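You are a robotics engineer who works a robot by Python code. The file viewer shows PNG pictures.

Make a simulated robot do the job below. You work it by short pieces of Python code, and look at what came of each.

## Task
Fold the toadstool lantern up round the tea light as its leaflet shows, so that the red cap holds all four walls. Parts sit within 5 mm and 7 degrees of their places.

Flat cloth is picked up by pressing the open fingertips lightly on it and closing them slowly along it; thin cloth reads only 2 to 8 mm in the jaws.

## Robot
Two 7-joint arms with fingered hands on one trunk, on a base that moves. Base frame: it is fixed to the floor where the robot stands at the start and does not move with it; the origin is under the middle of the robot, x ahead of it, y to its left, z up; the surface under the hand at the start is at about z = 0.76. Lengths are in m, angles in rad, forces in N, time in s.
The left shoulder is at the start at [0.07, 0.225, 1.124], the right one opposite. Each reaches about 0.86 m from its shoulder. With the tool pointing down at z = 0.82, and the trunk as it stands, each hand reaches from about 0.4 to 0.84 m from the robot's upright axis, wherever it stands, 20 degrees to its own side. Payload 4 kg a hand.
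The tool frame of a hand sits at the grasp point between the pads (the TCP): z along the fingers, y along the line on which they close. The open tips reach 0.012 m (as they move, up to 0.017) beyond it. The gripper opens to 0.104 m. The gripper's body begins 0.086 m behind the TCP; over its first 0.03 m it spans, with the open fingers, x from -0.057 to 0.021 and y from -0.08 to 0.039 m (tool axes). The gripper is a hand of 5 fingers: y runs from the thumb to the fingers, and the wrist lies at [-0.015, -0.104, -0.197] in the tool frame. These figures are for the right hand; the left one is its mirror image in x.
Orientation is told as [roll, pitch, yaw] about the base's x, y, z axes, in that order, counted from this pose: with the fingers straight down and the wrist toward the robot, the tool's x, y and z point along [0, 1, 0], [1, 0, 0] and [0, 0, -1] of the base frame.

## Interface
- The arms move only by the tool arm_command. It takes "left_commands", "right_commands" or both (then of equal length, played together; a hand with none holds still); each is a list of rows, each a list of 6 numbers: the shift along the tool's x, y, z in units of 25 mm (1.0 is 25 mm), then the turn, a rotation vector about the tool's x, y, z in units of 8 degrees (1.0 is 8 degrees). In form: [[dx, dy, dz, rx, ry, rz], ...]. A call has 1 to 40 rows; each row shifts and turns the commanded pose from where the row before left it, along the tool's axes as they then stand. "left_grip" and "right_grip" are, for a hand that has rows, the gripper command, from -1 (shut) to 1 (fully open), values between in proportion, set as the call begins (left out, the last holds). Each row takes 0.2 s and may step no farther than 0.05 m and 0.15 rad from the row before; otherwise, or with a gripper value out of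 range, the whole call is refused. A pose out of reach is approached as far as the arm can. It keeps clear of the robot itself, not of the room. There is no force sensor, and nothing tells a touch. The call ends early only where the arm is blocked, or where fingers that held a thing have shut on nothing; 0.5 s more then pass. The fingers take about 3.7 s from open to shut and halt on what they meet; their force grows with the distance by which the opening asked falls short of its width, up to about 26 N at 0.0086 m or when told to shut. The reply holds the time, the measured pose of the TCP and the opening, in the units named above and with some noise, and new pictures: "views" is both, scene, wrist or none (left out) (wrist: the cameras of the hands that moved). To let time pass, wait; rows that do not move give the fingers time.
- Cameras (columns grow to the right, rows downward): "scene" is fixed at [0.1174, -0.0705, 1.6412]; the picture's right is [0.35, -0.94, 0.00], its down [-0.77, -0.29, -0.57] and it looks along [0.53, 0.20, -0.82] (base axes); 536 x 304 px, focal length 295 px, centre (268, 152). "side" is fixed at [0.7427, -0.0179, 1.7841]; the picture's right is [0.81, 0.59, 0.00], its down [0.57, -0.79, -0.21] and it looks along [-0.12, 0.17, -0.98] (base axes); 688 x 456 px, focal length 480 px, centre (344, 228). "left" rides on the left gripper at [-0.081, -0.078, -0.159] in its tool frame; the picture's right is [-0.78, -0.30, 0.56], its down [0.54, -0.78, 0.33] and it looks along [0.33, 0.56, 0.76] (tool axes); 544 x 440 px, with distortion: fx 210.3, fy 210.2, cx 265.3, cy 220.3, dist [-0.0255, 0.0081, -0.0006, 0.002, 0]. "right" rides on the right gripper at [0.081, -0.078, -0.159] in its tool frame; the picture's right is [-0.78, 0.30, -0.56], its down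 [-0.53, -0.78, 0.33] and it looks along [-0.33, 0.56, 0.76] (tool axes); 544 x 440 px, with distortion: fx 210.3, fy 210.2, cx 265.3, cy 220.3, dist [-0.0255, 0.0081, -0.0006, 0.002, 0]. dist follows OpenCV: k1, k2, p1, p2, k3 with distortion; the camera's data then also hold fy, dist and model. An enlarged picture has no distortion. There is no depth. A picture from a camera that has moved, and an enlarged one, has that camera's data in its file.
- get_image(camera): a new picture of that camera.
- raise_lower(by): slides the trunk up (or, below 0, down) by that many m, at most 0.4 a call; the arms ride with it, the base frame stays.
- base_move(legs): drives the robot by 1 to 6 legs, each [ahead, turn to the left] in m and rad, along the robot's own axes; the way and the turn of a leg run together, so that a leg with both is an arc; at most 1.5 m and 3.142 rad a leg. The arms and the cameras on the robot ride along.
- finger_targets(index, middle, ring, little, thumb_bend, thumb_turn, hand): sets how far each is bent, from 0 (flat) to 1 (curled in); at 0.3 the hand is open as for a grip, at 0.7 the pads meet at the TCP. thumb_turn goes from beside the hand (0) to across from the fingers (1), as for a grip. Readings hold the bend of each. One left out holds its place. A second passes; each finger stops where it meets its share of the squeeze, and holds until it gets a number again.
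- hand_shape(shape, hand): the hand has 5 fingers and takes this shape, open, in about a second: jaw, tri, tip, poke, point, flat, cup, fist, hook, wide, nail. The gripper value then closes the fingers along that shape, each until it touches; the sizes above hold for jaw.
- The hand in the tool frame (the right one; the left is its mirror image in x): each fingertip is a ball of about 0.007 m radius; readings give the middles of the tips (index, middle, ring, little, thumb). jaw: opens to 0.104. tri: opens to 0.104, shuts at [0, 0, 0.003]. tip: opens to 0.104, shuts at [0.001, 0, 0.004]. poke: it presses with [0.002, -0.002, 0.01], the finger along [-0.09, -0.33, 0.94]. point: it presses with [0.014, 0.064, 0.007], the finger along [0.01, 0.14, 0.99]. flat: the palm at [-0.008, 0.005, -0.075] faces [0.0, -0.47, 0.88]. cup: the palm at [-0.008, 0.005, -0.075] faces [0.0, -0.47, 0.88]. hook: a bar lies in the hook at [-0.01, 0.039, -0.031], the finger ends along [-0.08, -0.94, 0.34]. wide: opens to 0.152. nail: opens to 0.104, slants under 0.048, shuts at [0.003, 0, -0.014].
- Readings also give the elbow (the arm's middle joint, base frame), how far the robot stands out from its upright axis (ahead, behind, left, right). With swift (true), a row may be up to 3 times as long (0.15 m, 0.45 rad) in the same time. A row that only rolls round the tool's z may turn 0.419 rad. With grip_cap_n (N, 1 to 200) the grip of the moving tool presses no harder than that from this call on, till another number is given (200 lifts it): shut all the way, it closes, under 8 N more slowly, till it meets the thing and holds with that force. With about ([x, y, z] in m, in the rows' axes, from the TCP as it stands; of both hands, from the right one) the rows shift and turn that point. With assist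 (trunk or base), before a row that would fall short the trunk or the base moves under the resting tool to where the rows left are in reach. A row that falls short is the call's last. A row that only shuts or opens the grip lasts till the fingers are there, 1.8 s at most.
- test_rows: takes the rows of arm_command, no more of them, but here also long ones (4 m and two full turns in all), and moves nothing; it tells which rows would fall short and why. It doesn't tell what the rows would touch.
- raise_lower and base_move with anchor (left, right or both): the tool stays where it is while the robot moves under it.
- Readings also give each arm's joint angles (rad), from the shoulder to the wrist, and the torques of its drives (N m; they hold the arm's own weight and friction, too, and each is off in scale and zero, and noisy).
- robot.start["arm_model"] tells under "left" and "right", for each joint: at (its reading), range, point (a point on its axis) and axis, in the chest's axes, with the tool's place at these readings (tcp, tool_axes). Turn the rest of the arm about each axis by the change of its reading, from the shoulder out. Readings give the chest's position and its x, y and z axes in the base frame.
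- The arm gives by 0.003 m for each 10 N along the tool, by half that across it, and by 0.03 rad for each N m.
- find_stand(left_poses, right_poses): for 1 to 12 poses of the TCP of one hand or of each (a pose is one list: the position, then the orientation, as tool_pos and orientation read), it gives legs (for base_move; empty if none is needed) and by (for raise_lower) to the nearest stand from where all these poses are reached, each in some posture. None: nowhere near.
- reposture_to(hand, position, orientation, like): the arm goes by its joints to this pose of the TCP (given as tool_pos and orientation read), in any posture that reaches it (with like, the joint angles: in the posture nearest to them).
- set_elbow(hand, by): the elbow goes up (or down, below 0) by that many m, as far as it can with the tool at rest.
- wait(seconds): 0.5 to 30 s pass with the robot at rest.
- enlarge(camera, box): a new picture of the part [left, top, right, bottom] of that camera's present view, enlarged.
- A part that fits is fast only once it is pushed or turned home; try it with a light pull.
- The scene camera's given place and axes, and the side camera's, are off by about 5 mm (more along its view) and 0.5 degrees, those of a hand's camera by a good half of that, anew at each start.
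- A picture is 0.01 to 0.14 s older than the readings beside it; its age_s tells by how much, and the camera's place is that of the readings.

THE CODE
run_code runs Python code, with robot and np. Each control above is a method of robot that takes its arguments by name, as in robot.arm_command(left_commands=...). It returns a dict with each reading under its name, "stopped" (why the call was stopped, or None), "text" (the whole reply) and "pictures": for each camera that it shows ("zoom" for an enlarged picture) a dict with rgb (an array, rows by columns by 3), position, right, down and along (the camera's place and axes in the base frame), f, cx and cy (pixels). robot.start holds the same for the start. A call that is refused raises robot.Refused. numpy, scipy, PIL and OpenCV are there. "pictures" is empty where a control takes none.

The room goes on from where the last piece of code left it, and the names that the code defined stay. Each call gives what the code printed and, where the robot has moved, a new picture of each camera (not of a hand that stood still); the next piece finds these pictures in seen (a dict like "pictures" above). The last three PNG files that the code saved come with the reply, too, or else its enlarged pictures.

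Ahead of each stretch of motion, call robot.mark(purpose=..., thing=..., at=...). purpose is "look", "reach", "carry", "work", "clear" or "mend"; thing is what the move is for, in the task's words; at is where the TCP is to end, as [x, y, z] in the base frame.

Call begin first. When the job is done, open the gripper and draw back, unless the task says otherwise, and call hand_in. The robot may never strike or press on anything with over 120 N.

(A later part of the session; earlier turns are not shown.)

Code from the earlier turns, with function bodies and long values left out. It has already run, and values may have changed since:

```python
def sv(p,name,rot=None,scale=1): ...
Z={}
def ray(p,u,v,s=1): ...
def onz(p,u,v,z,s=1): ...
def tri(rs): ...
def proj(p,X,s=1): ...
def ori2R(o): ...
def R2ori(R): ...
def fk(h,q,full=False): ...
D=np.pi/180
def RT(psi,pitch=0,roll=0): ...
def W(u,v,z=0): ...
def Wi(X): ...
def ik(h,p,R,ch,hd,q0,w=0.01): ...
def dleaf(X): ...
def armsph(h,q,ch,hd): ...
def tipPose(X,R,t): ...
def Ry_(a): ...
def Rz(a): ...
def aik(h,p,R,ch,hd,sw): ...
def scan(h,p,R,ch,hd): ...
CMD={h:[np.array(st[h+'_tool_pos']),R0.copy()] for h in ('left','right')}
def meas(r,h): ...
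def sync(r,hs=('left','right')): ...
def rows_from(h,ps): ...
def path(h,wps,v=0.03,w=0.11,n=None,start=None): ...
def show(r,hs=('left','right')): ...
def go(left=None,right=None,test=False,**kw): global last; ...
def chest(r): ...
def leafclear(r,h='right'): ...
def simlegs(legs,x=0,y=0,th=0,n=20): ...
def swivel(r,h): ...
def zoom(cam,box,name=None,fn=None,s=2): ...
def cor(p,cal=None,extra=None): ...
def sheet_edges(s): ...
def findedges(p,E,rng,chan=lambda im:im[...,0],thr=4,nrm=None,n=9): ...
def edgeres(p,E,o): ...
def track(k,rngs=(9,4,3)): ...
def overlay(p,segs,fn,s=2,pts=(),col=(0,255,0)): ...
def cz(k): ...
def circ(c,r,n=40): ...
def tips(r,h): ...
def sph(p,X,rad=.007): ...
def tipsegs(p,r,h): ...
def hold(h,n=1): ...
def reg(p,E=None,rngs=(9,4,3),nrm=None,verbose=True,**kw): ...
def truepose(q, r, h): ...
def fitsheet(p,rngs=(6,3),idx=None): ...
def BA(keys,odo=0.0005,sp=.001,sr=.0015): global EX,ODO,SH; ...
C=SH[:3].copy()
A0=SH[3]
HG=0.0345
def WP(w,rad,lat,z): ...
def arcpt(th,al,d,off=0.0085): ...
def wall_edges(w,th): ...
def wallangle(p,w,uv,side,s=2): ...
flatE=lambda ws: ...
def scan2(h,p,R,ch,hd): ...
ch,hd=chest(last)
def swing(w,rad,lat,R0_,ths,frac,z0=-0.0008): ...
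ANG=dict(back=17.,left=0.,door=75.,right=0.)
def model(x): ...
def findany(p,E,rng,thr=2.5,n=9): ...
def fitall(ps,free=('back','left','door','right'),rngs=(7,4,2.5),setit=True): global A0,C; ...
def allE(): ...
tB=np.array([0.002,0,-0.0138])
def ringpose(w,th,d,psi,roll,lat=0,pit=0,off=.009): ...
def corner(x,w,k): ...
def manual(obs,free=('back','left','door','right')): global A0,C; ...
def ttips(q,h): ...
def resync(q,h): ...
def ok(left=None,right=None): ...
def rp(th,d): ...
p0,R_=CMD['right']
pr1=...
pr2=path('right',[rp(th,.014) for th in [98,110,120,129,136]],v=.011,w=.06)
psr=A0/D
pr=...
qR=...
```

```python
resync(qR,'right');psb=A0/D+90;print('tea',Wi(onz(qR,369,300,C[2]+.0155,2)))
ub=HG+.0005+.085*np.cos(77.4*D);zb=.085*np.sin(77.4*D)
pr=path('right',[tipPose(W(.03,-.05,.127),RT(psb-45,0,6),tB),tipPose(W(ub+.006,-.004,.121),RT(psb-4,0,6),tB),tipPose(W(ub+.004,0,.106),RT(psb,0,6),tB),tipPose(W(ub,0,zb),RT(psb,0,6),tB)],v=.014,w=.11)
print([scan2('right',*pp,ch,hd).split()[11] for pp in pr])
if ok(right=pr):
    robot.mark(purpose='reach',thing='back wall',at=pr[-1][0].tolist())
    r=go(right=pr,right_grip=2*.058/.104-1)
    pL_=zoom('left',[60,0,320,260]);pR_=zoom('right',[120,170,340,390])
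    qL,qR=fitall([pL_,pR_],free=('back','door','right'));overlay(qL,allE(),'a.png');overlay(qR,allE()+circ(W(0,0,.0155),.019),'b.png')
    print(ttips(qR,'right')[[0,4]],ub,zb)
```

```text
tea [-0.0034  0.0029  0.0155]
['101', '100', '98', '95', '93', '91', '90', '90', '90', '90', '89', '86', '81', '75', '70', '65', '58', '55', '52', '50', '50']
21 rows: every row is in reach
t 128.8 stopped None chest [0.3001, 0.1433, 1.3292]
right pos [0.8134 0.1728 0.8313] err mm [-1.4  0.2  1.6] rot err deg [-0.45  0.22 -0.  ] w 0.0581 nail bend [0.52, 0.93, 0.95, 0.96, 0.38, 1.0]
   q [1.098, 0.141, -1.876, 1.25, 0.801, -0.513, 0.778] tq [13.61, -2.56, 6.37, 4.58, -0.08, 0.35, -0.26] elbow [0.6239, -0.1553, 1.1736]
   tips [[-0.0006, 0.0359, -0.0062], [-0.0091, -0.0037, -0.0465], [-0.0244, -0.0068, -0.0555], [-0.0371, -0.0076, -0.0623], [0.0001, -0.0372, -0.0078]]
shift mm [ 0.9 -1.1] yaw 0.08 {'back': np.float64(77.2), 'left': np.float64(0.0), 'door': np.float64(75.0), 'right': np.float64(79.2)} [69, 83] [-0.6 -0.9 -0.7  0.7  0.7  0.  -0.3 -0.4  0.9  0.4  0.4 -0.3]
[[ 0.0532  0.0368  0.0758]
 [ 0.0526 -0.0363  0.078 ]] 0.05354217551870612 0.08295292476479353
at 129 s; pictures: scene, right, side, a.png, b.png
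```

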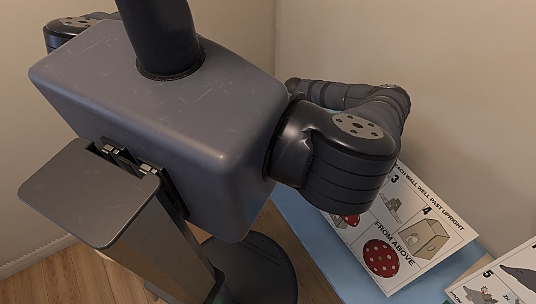

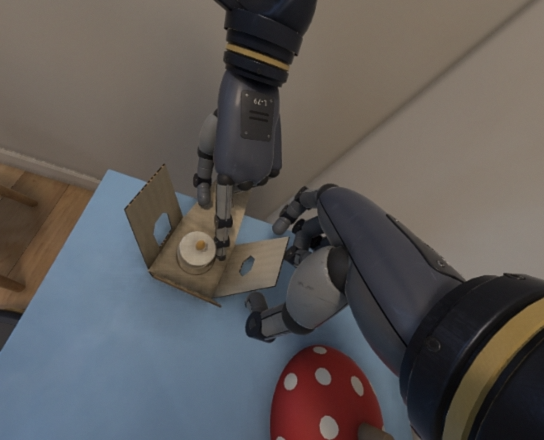

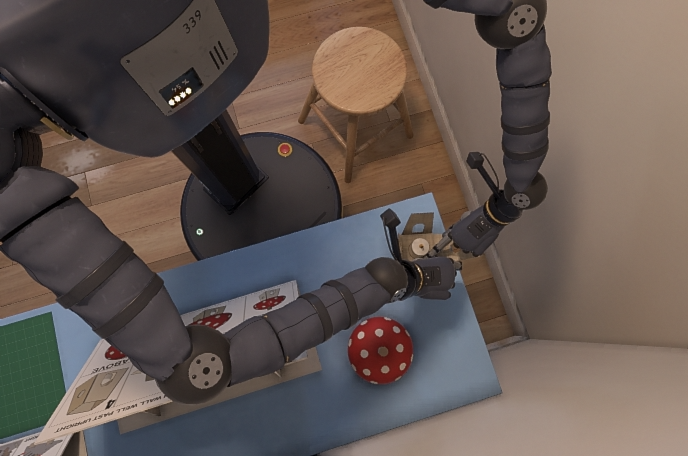

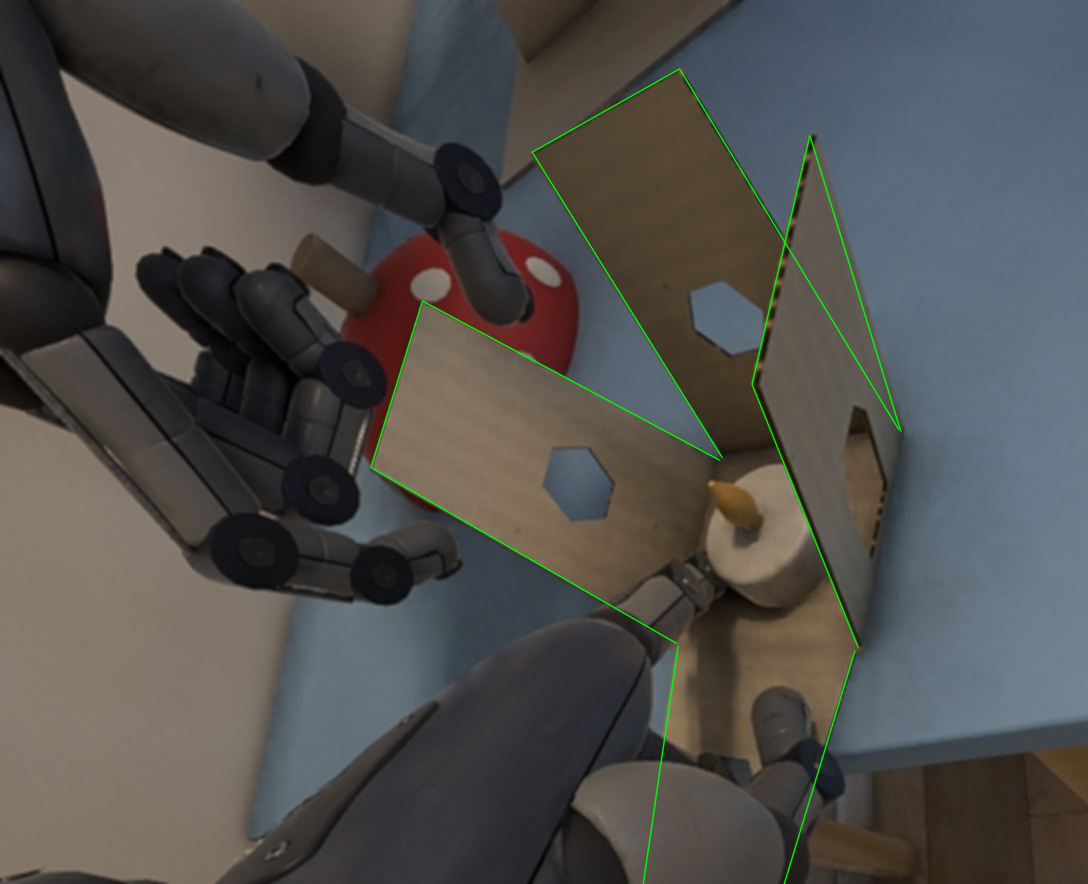

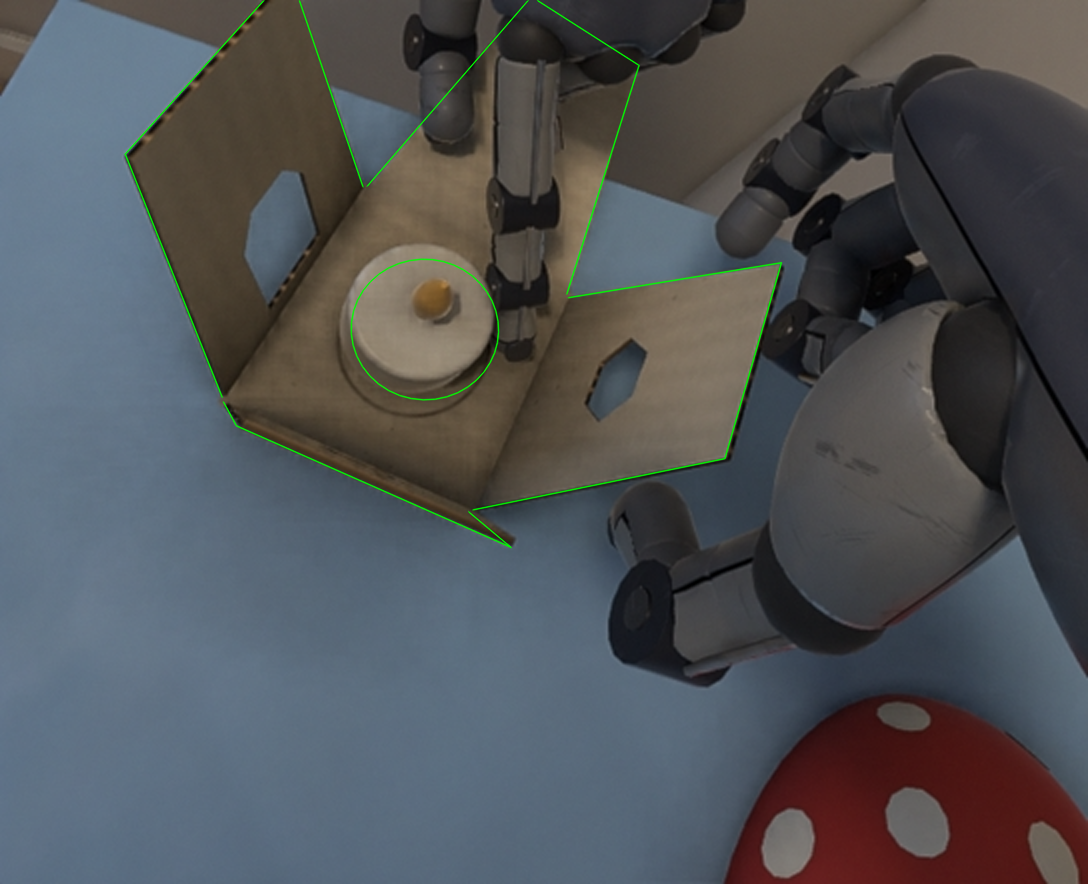

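```python
resync(qR,'right')
r=go(right=[(CMD['right'][0]+Rz(A0)@[.0012,0,0],CMD['right'][1])]*4,right_grip=-1,grip_cap_n=8)
pL_=zoom('left',[60,0,320,260]);pR_=zoom('right',[120,170,340,390])
qL,qR=fitall([pL_,pR_],free=('back','door','right'));overlay(qL,allE(),'a.png');overlay(qR,allE()+circ(W(0,0,.0155),.019),'b.png')
print(ttips(qR,'right')[[0,4]],ttips(qL,'left')[[0,4]])
TE=[onz(cor(Z['sheet']),*uv,C[2]-.0015,1.5) for uv in [(575,36),(803,683)]];print('table left edge',Wi(TE))
resync(qL,'left');tF=np.array([-0.012,0.086,-0.014]);psr=A0/D
def lp(th):
    pit=np.interp(th,[20,110],[14,0]);ps=psr-np.interp(th,[25,110],[8,57]);a,z=arcpt(th,0,.013,np.interp(th,[20,85],[.019,.0085]))
    return tipPose(W(np.interp(th,[20,90],[-.011,.002]),a,z),RT(ps,pit),tF)
p0,R_=CMD['left']
pl1=path('left',[(p0+Rz(A0)@[.002,0,.028],R_),tipPose(W(-.012,.07,.045),RT(psr-35,0),tF),tipPose(W(-.045,.114,.018),RT(psr-12,12),tF),tipPose(W(-.04,.1175,-.019),RT(psr-8,14),tF),tipPose(W(-.012,.1175,-.023),RT(psr-8,14),tF)],v=.02,w=.09)
pl2=path('left',[lp(t) for t in [0,10,20,32,44,56,68,80,92,104,116,127,135]],v=.012,w=.07,start=pl1[-1])
print([scan2('left',*pp,ch,hd).split()[-1] for pp in (pl1+pl2)[::3]],len(pl1),len(pl2))
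ok(left=pl1[1::2]+pl2)
```

```text
t 130.1 stopped None chest [0.3, 0.1433, 1.3292]
right pos [0.815  0.1733 0.8316] err mm [0.4 0.8 0.9] rot err deg [-0.    0.03 -0.02] w 0.0298 nail bend [0.71, 0.93, 0.95, 0.96, 0.48, 1.0]
   q [1.1, 0.141, -1.876, 1.246, 0.806, -0.511, 0.775] tq [13.83, -2.32, 6.15, 4.28, 0.03, 0.44, -0.28] elbow [0.6237, -0.1563, 1.1775]
   tips [[0.0022, 0.0201, -0.0142], [-0.0091, -0.0037, -0.0465], [-0.0244, -0.0068, -0.0555], [-0.0371, -0.0076, -0.0623], [0.002, -0.0241, -0.0149]]
shift mm [-0.3  0.5] yaw -0.37 {'back': np.float64(75.7), 'left': np.float64(0.0), 'door': np.float64(74.4), 'right': np.float64(79.3)} [67, 74] [-0.7 -1.3  0.3  1.5  0.8  0.5 -0.3 -1.4  0.4  0.5  0.3 -1.5]
[[ 0.0513  0.023   0.0852]
 [ 0.0519 -0.0212  0.0862]] [[ 0.0239  0.0117  0.0051]
 [-0.0236  0.0562  0.0168]]
table left edge [[-0.1266  0.041  -0.0015]
 [ 0.1654  0.1133 -0.0015]]
['L=0.589', 'L=0.573', 'L=0.568', 'L=0.567', 'L=0.583', 'L=0.607', 'L=0.609', 'L=0.598', 'L=0.579', 'L=0.573', 'L=0.570', 'L=0.567', 'L=0.568', 'L=0.559', 'L=0.556'] 18 25
34 rows: every row is in reach
at 131 s; pictures: scene, right, side, a.png, b.png
```

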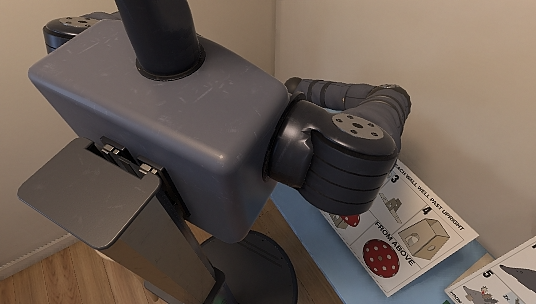

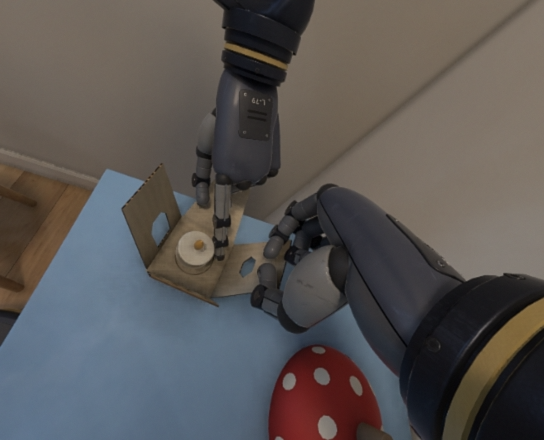

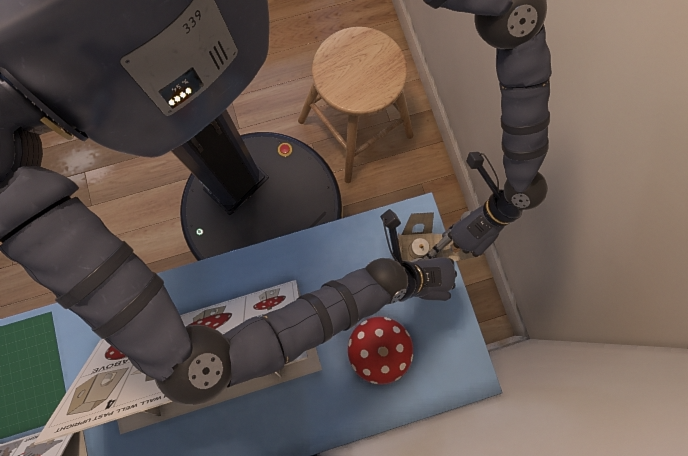

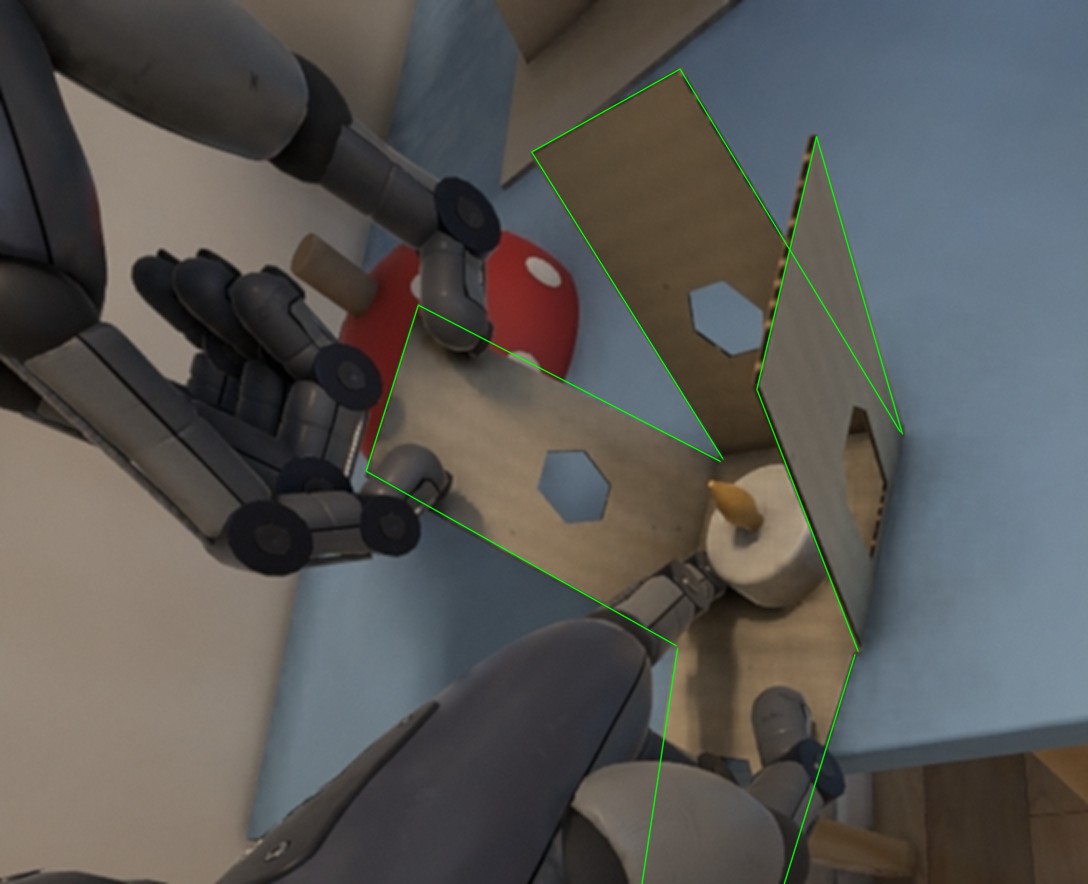

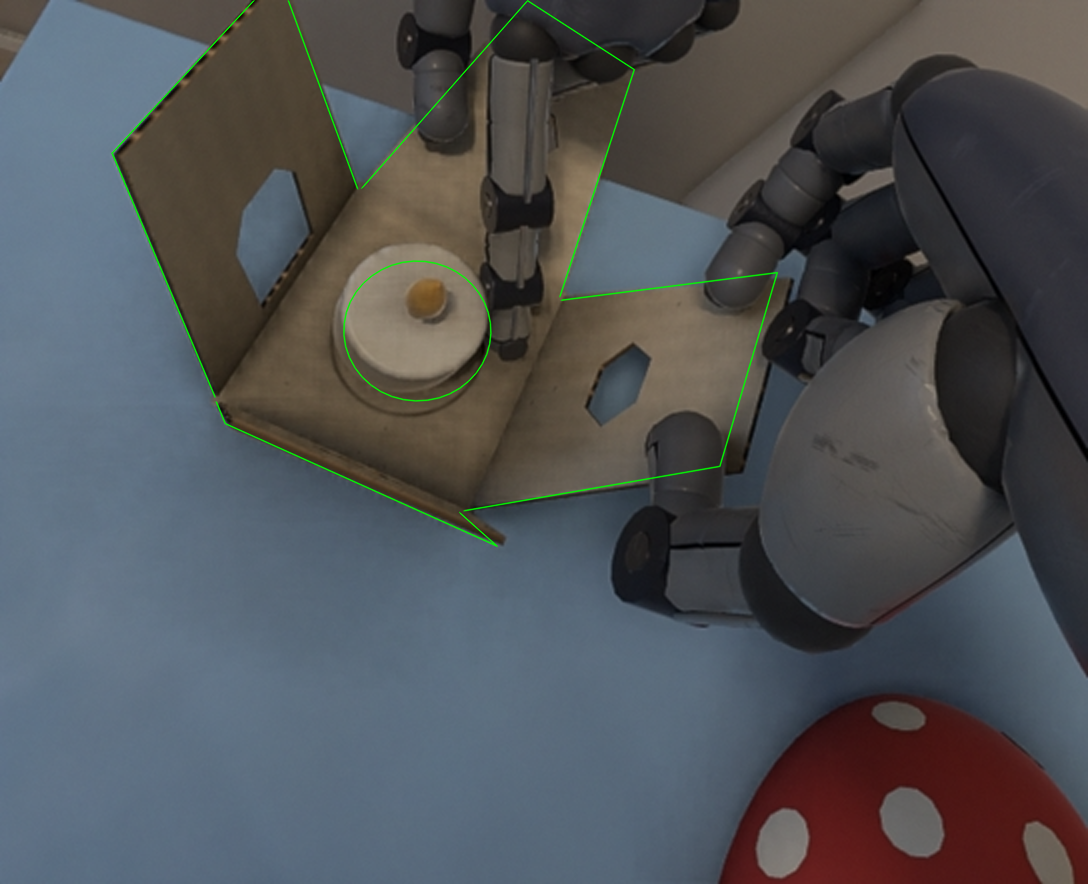

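```python
resync(qR,'right');psr=A0/D
tT=np.array([0,0,.0035]);Rw=RT(psr,-8,16);zb=.079;ub=HG+.0005+zb/np.tan(77.3*D)
robot.mark(purpose='mend',thing='back wall',at=tipPose(W(ub,0,zb),Rw,tT)[0].tolist())
p0,R_=CMD['right']
pr=path('right',[(p0+Rz(A0)@[-.003,0,.022],R_),(p0+Rz(A0)@[0,-.01,.055],RT(psr+60,-3,10))],v=.016)
if ok(right=pr):
    r=go(right=pr,right_grip=-0.3)
    r=robot.hand_shape(shape='tri',hand='right');last=r
    pr=path('right',[tipPose(W(ub+.008,0,.122),RT(psr+5,-8,16),tT),tipPose(W(ub+.006,0,.105),Rw,tT),tipPose(W(ub,0,zb),Rw,tT)],v=.014,w=.11)
    print([scan2('right',*pp,ch,hd).split()[11] for pp in pr])
    if ok(right=pr):
        r=go(right=pr,right_grip=2*.03/.104-1)
        ANG['back']=77.3
        pL_=zoom('left',[60,0,320,260]);pR_=zoom('right',[120,190,340,410])
        qL,qR=fitall([pL_,pR_],free=('back','door','right'));overlay(qL,allE(),'a.png');overlay(qR,allE()+circ(W(0,0,.0155),.019),'b.png')
        print(ttips(qR,'right')[[0,1,4]],ub,zb)
```

```text
9 rows: every row is in reach
t 133.1 stopped None chest [0.2998, 0.1434, 1.3309]
right pos [0.8074 0.1665 0.8867] err mm [-0.3 -2.  -0. ] rot err deg [ 0.56 -0.05 -0.05] w 0.0348 nail bend [0.67, 0.93, 0.95, 0.96, 0.47, 1.0]
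   q [1.038, 0.208, -1.676, 1.504, 0.501, -0.976, 1.393] tq [12.97, -2.72, 6.24, 5.25, -0.21, 0.1, -0.31] elbow [0.6089, -0.173, 1.1626]
   tips [[0.0016, 0.0243, -0.0138], [-0.0091, -0.0037, -0.0465], [-0.0244, -0.0068, -0.0555], [-0.0371, -0.0076, -0.0623], [0.0017, -0.0259, -0.0147]]
['90', '91', '92', '94', '96', '98', '100', '102', '104', '106', '108', '110', '108', '107', '106', '105', '105']
17 rows: every row is in reach
t 137.9 stopped None chest [0.3001, 0.1427, 1.3297]
right pos [0.8119 0.1693 0.8419] err mm [-1.4 -2.3 -1.2] rot err deg [ 0.27 -0.13  0.06] w 0.0299 tri bend [0.58, 0.59, 0.95, 0.96, 0.59, 1.0]
   q [0.794, -0.044, -1.489, 1.236, 0.23, -1.48, 2.244] tq [11.9, -5.76, 4.71, 6.14, -0.5, -0.2, -0.32] elbow [0.5788, -0.0887, 1.1015]
   tips [[0.0098, 0.0224, 0.0042], [-0.0086, 0.0222, 0.0041], [-0.0244, -0.0068, -0.0555], [-0.0357, -0.0083, -0.0616], [0.0003, -0.023, 0.0024]]
shift mm [1.5 0.3] yaw 0.49 {'back': np.float64(73.4), 'left': np.float64(0.0), 'door': np.float64(74.8), 'right': np.float64(79.3)} [60, 52] [-1.  -0.1 -0.5  0.  -1.6 -0.7 -0.1  0.7  0.1 -0.2  0.1  0.5]
[[ 0.0741  0.006   0.0764]
 [ 0.0731 -0.0117  0.0714]
 [ 0.029  -0.0033  0.0819]] 0.05280341890675079 0.079
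at 138 s; pictures: scene, right, side, a.png, b.png
```

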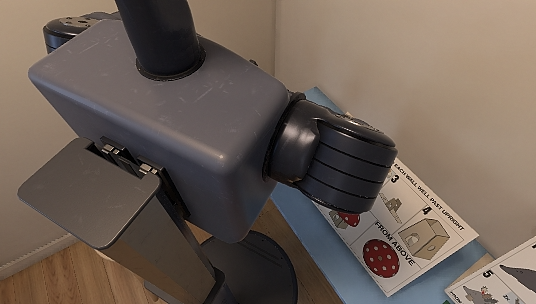

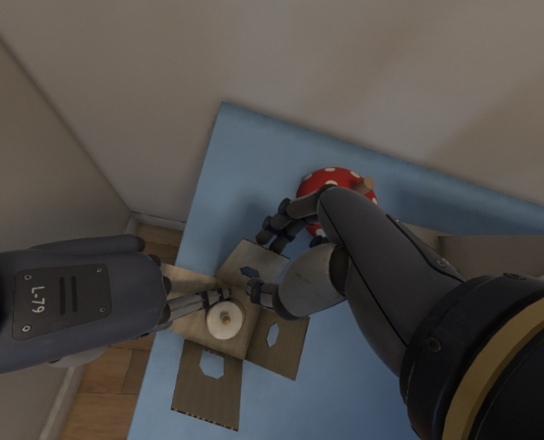

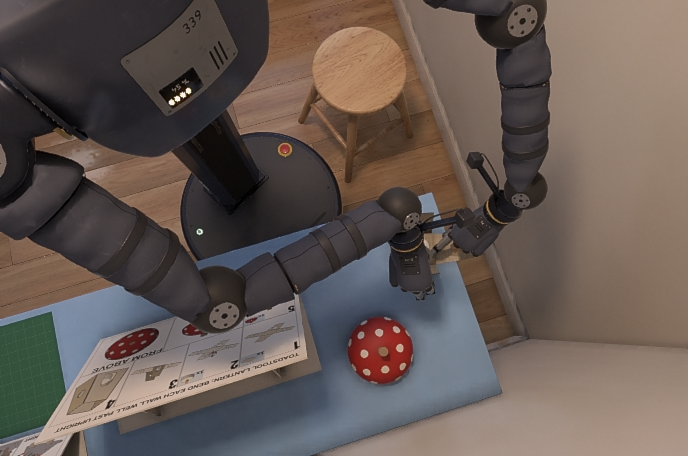

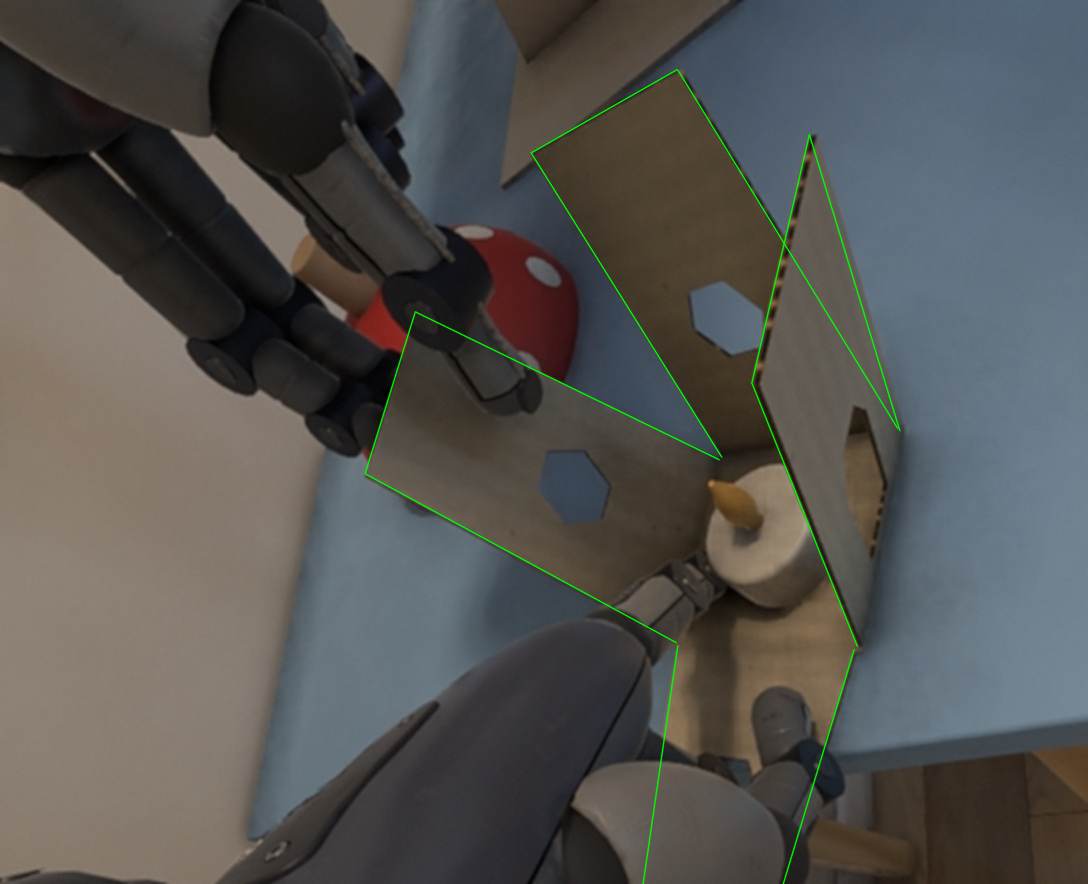

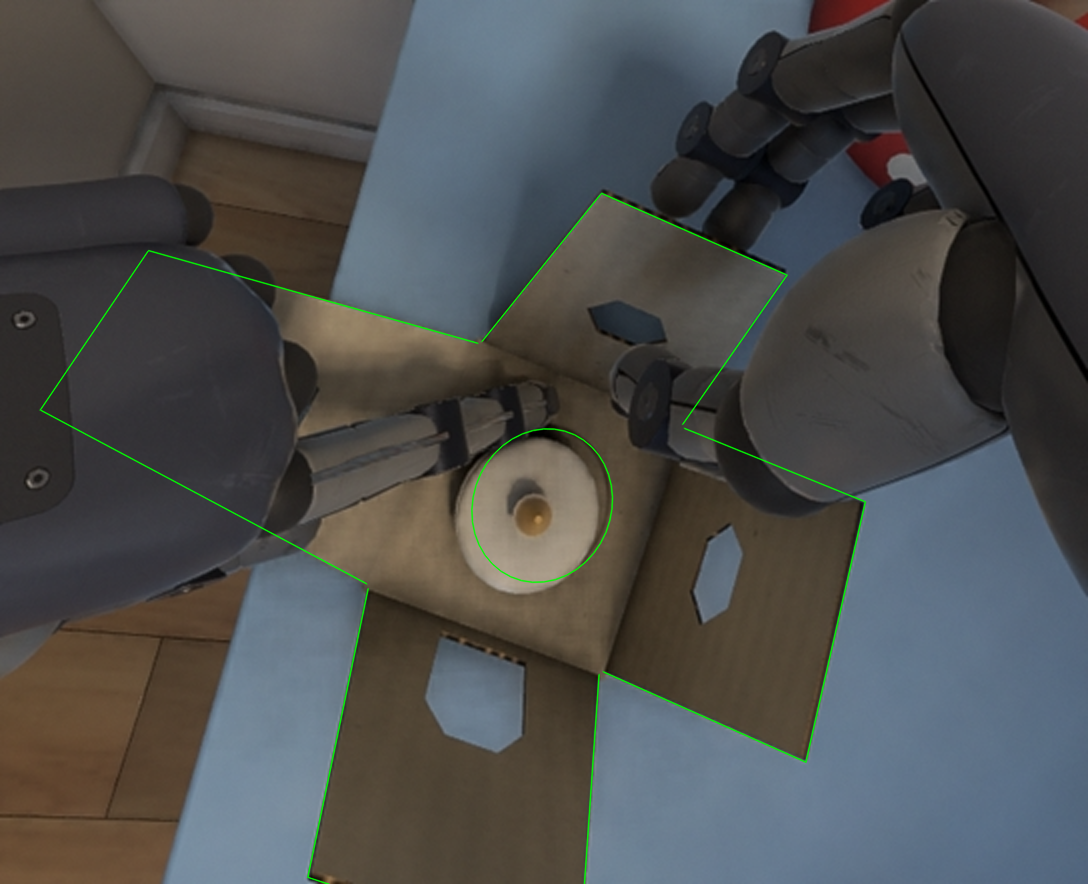

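```python
resync(qR,'right')
robot.mark(purpose='reach',thing='back wall',at=CMD['right'][0].tolist())
r=go(right=[(CMD['right'][0]+Rz(A0)@[0,.003,0],CMD['right'][1])]*7,right_grip=-1,grip_cap_n=10)
ANG['back']=78
pL_=zoom('left',[60,0,320,260]);pR_=zoom('right',[120,190,340,410])
qL,qR=fitall([pL_,pR_],free=('back','door','right'));overlay(qL,allE(),'a.png');overlay(qR,allE()+circ(W(0,0,.0155),.019),'b.png')
print(ttips(qR,'right')[[0,1,4]])
```

```text
t 139.8 stopped None chest [0.3001, 0.1428, 1.3297]
right pos [0.8145 0.1723 0.8434] err mm [0.8 0.7 1.9] rot err deg [-0.01 -0.    0.15] w 0.0001 tri bend [0.7, 0.7, 0.96, 0.98, 0.7, 1.0]
   q [0.796, -0.052, -1.487, 1.22, 0.23, -1.473, 2.239] tq [11.25, -5.95, 4.43, 6.17, -0.43, -0.22, -0.3] elbow [0.5753, -0.084, 1.1021]
   tips [[0.0098, 0.0057, 0.0047], [-0.0086, 0.0053, 0.0049], [-0.0256, -0.0075, -0.0561], [-0.0358, -0.0081, -0.0636], [-0.0002, -0.0076, 0.0031]]
shift mm [-1.4  0.3] yaw -0.14 {'back': np.float64(77.7), 'left': np.float64(0.0), 'door': np.float64(74.9), 'right': np.float64(79.3)} [68, 63] [-0.3 -0.  -0.7  0.1 -0.6 -1.1  0.2 -0.1  0.1  0.9  0.8  1. ]
[[ 0.0592  0.0101  0.0802]
 [ 0.058  -0.0075  0.075 ]
 [ 0.0459  0.0001  0.0808]]
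at 140 s; pictures: scene, right, side, a.png, b.png
```

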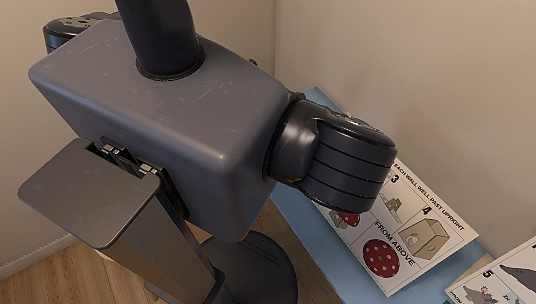

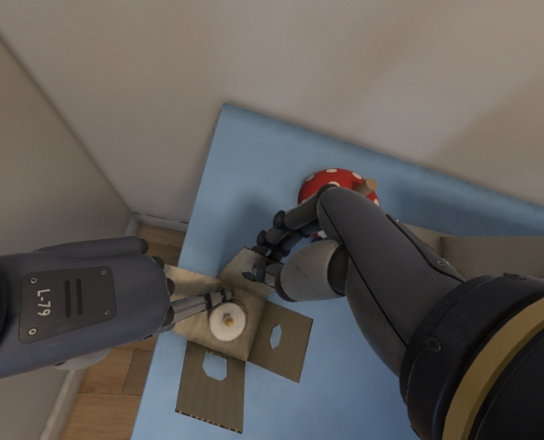

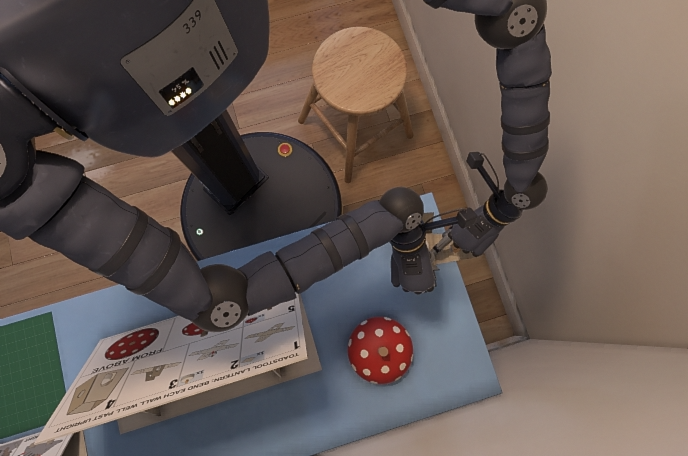

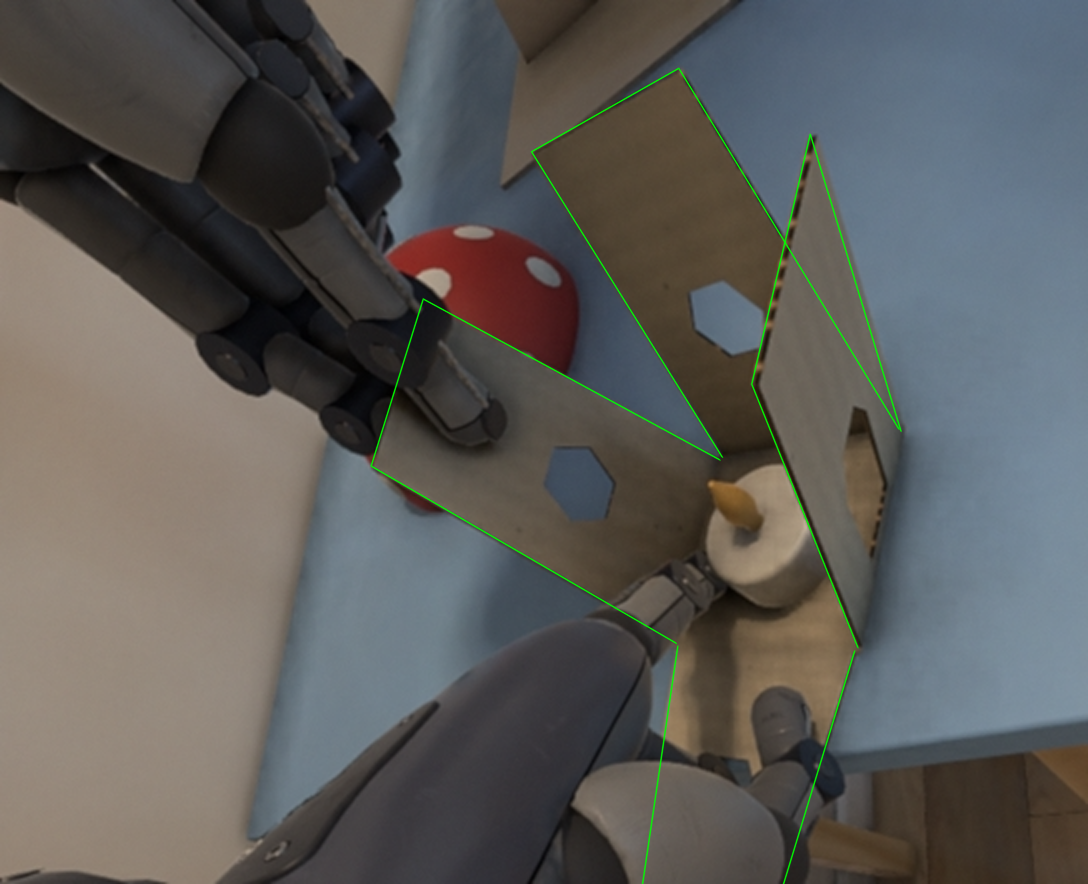

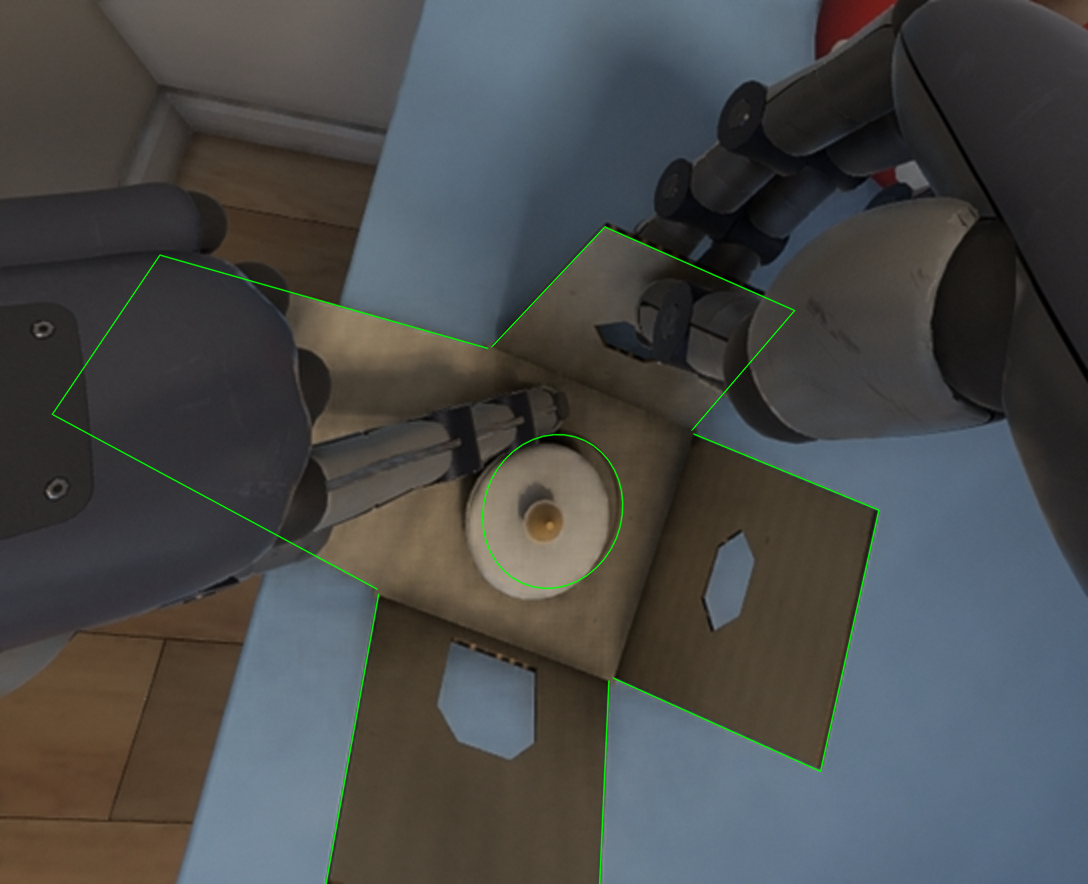

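```python
resync(qL,'left');psr=A0/D;p0,R_=CMD['left']
pl1=[(p0+Rz(A0)@[.001,0,.007],R_),(p0+Rz(A0)@[.002,0,.02],R_)]
pl1+=path('left',[tipPose(W(-.012,.07,.045),RT(psr-35,0),tF),tipPose(W(-.045,.114,.018),RT(psr-12,12),tF),tipPose(W(-.04,.1175,-.019),RT(psr-8,14),tF),tipPose(W(-.013,.1175,-.024),RT(psr-8,14),tF)],v=.02,w=.09,start=pl1[-1])
pr=path('right',[(CMD['right'][0]+Rz(A0)@[-.0003,0,-.0015],CMD['right'][1])],n=2)
if ok(left=pl1,right=pr):
    robot.mark(purpose='reach',thing='left wall',at=pl1[-1][0].tolist())
    r=go(left=pl1,right=pr)
    pR_=zoom('right',[90,180,340,440])
    qR,=fitall([pR_],free=('back','door','right','left'));overlay(qR,allE()+circ(W(0,0,.0155),.019)+sph(qR,tips(r,'left')[0]),'b.png')
    zoom('left',[180,90,340,230],fn='a.png')
    print(Wi(tips(r,'left'))[[0,4]])
```

```text
18 rows: every row is in reach
t 143.9 stopped None chest [0.3002, 0.1429, 1.3297]
left pos [0.8349 0.376  0.703 ] err mm [1.4 3.  0.7] rot err deg [ 0.87 -0.19  0.11] w 0.0487 fingers bend [0.03, 1.0, 1.0, 1.0, 0.98, 0.87]
   q [0.62, 0.71, -1.506, 0.768, -0.061, 0.579, 0.916] tq [11.92, 6.53, 3.97, 0.04, 0.37, 0.64, 0.05] elbow [0.581, 0.5328, 1.1137]
   tips [[-0.008, 0.0929, -0.0214], [0.0082, -0.0072, -0.0578], [0.0247, -0.01, -0.0631], [0.0371, -0.0082, -0.0676], [-0.0179, 0.0313, -0.0269]]
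right pos [0.815  0.171  0.8425] err mm [ 1.5 -0.8  2.5] rot err deg [-0.14 -0.11  0.03] w 0.0001 tri bend [0.7, 0.7, 1.0, 1.0, 0.7, 1.0]
   q [0.794, -0.054, -1.487, 1.216, 0.23, -1.471, 2.241] tq [10.58, -5.35, 3.92, 6.35, -0.15, -0.22, -0.33] elbow [0.5753, -0.084, 1.1021]
   tips [[0.0083, 0.0073, 0.0039], [-0.01, 0.0045, 0.0036], [-0.025, -0.0046, -0.0663], [-0.0368, -0.0068, -0.0702], [0.0004, -0.0064, 0.0033]]
shift mm [-2.1  3. ] yaw -3.95 {'back': np.float64(74.6), 'left': np.float64(1.1), 'door': np.float64(74.7), 'right': np.float64(79.2)} [100] [-0.1  0.1  0.3  0.5  0.5 -0.1]
[[-0.0148  0.1197 -0.0155]
 [-0.0765  0.1141 -0.0245]]
at 144 s; pictures: scene, left, side, b.png, a.png
```

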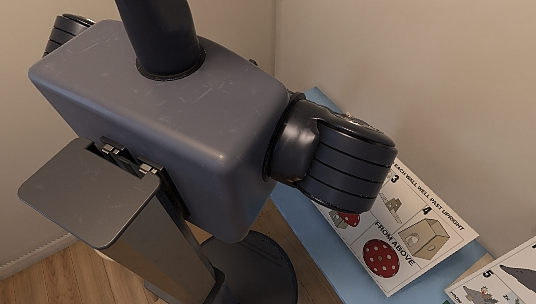

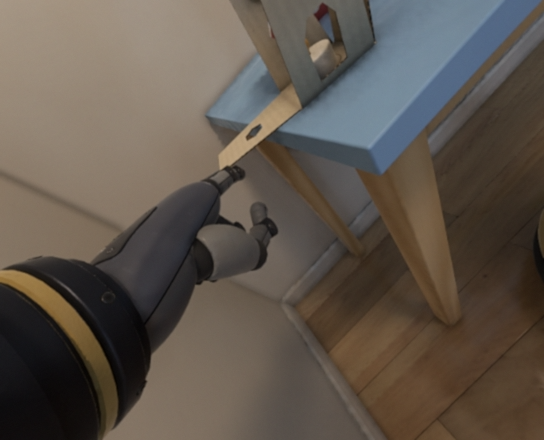

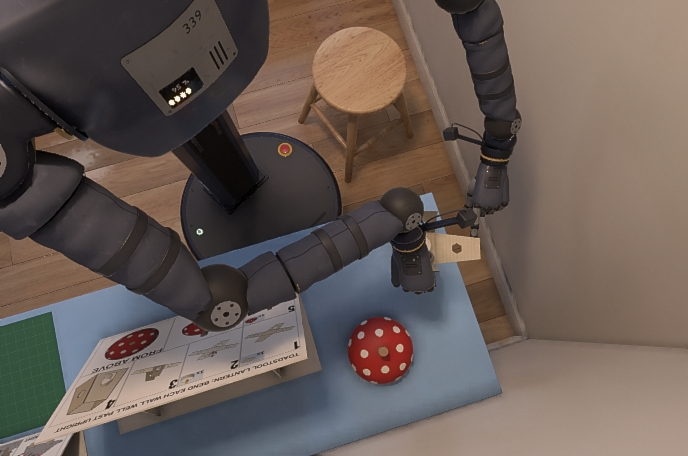

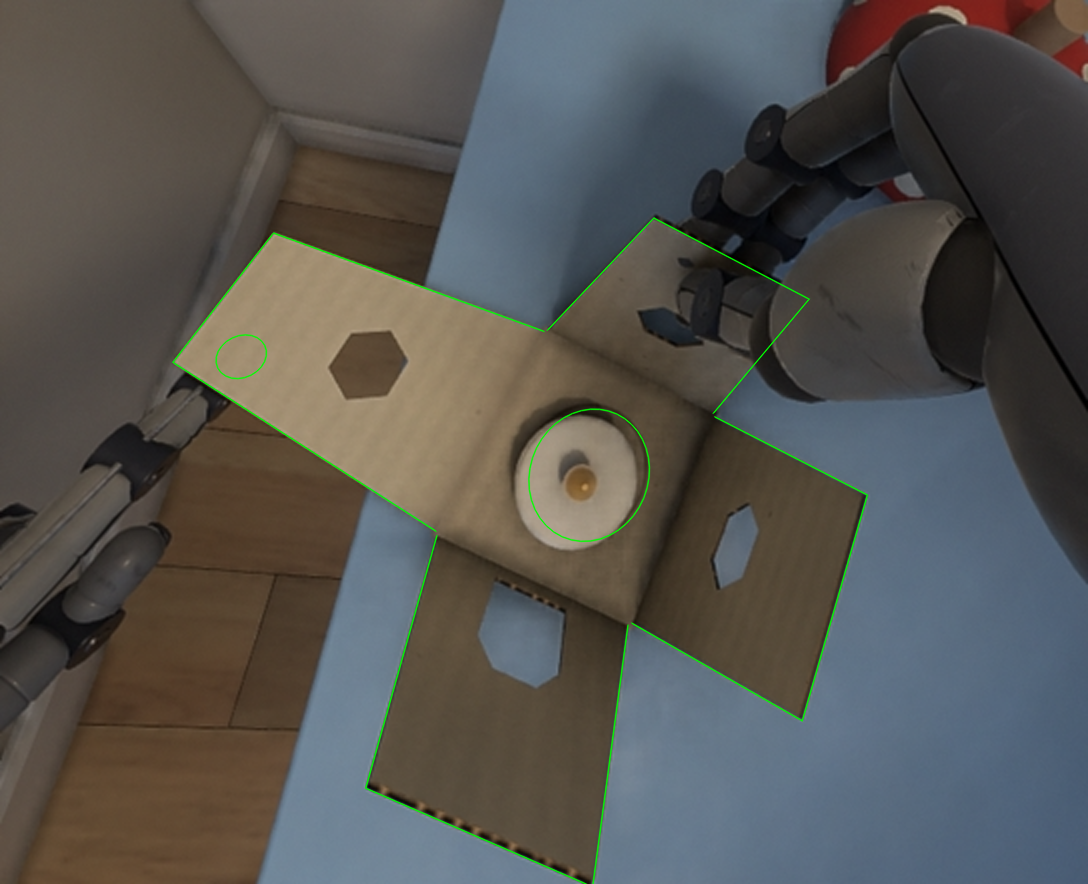

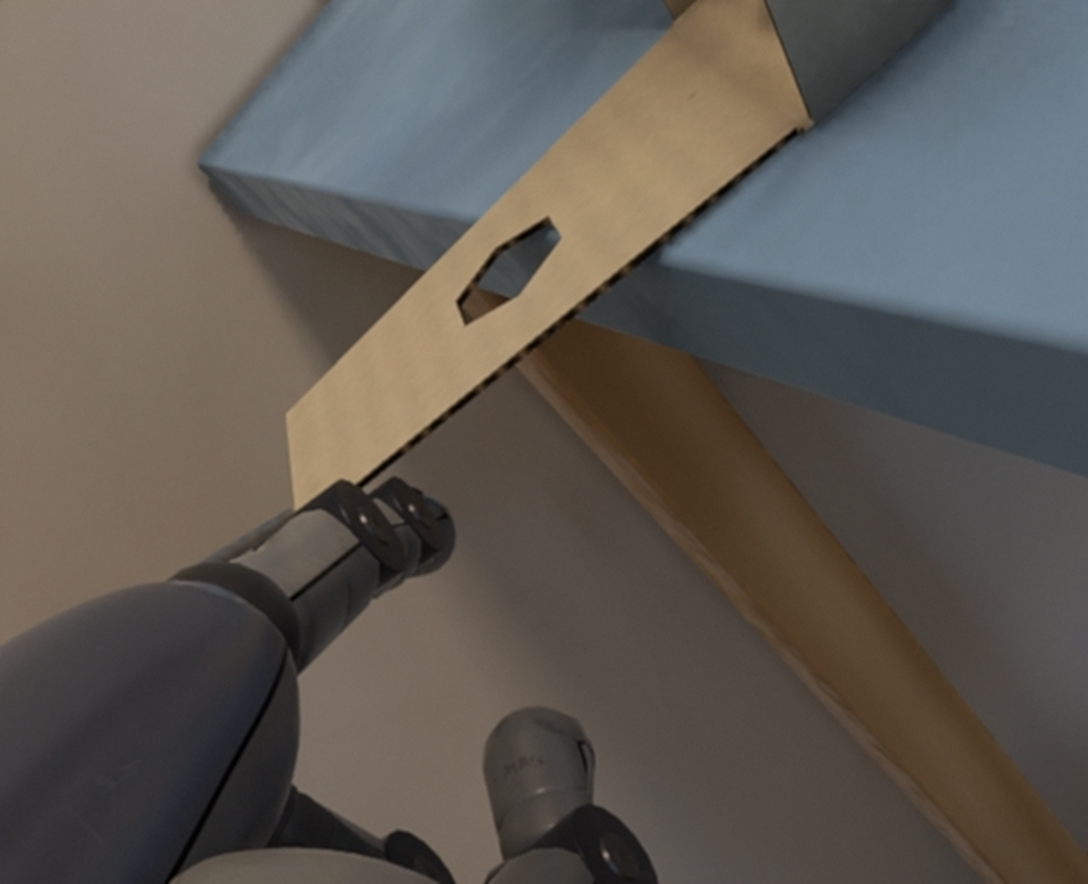

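```python
pL_=zoom('left',[200,0,390,180]);qL,qR=fitall([pL_,pR_],free=('back','door','right','left'))
resync(qL,'left');tF=np.array(last['left_fingertips'][0]);psr=A0/D;print(psr,ttips(qL,'left')[0])
def lp(th,d=.013):
    pit=np.interp(th,[20,110],[13,-4]);ps=psr-np.interp(th,[20,110],[4,55]);a,z=arcpt(th,0,d,np.interp(th,[20,85],[.015,.0085]))
    return tipPose(W(np.interp(th,[0,90],[-.014,.002]),a,z),RT(ps,pit),tF)
pl2=path('left',[lp(t) for t in [10,20,32,44,56,68,80,92]],v=.012,w=.07)
pl3=path('left',[lp(t) for t in [104,116,127,136]],v=.012,w=.07,start=pl2[-1])
if ok(left=pl2+pl3):
    robot.mark(purpose='work',thing='left wall',at=pl3[-1][0].tolist())
    r=go(left=pl2)
    ANG['left']=92
    pR_=zoom('right',[90,180,340,440]);pL_=zoom('left',[180,90,380,290])
    qL,qR=fitall([pL_,pR_],rngs=(10,6,4,2.5));overlay(qL,allE(),'a.png');overlay(qR,allE()+circ(W(0,0,.0155),.019),'b.png')
    print(ttips(qL,'left')[[0,4]])
```

```text
shift mm [-0.7  0.2] yaw 0.13 {'back': np.float64(74.5), 'left': np.float64(1.1), 'door': np.float64(74.7), 'right': np.float64(79.1)} [51, 100] [-0.2 -0.6  0.1  0.8  1.   1.4 -0.4  0.4 -0.   0.2 -0.7 -1.6]
-54.84956576449105 [-0.0132  0.1189 -0.0152]
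26 rows: every row is in reach
t 147.8 stopped None chest [0.3004, 0.1429, 1.3295]
left pos [0.838  0.331  0.8216] err mm [-1.5  0.7 -1.4] rot err deg [-0.06 -0.17  0.18] w 0.0427 fingers bend [0.1, 1.0, 1.0, 1.0, 0.98, 0.87]
   q [1.232, 0.731, -2.075, 1.105, -0.56, 0.773, 1.279] tq [16.38, 2.8, 4.86, -0.55, 0.49, 0.09, 0.01] elbow [0.6651, 0.5269, 1.2392]
   tips [[-0.0055, 0.0843, -0.0124], [0.0082, -0.0072, -0.0578], [0.0247, -0.01, -0.0631], [0.0371, -0.0082, -0.0676], [-0.0179, 0.0313, -0.0269]]
shift mm [-2.6 -1. ] yaw 0.96 {'back': np.float64(73.9), 'left': np.float64(91.6), 'door': np.float64(77.0), 'right': np.float64(78.8)} [49, 88] [-0.3 -0.1  0.2 -0.6 -1.1  1.3 -0.3  0.5  0.4  1.1 -1.1  0.2]
[[ 0.0002  0.0486  0.0726]
 [-0.0456  0.0776  0.0876]]
at 148 s; pictures: scene, left, side, a.png, b.png
```

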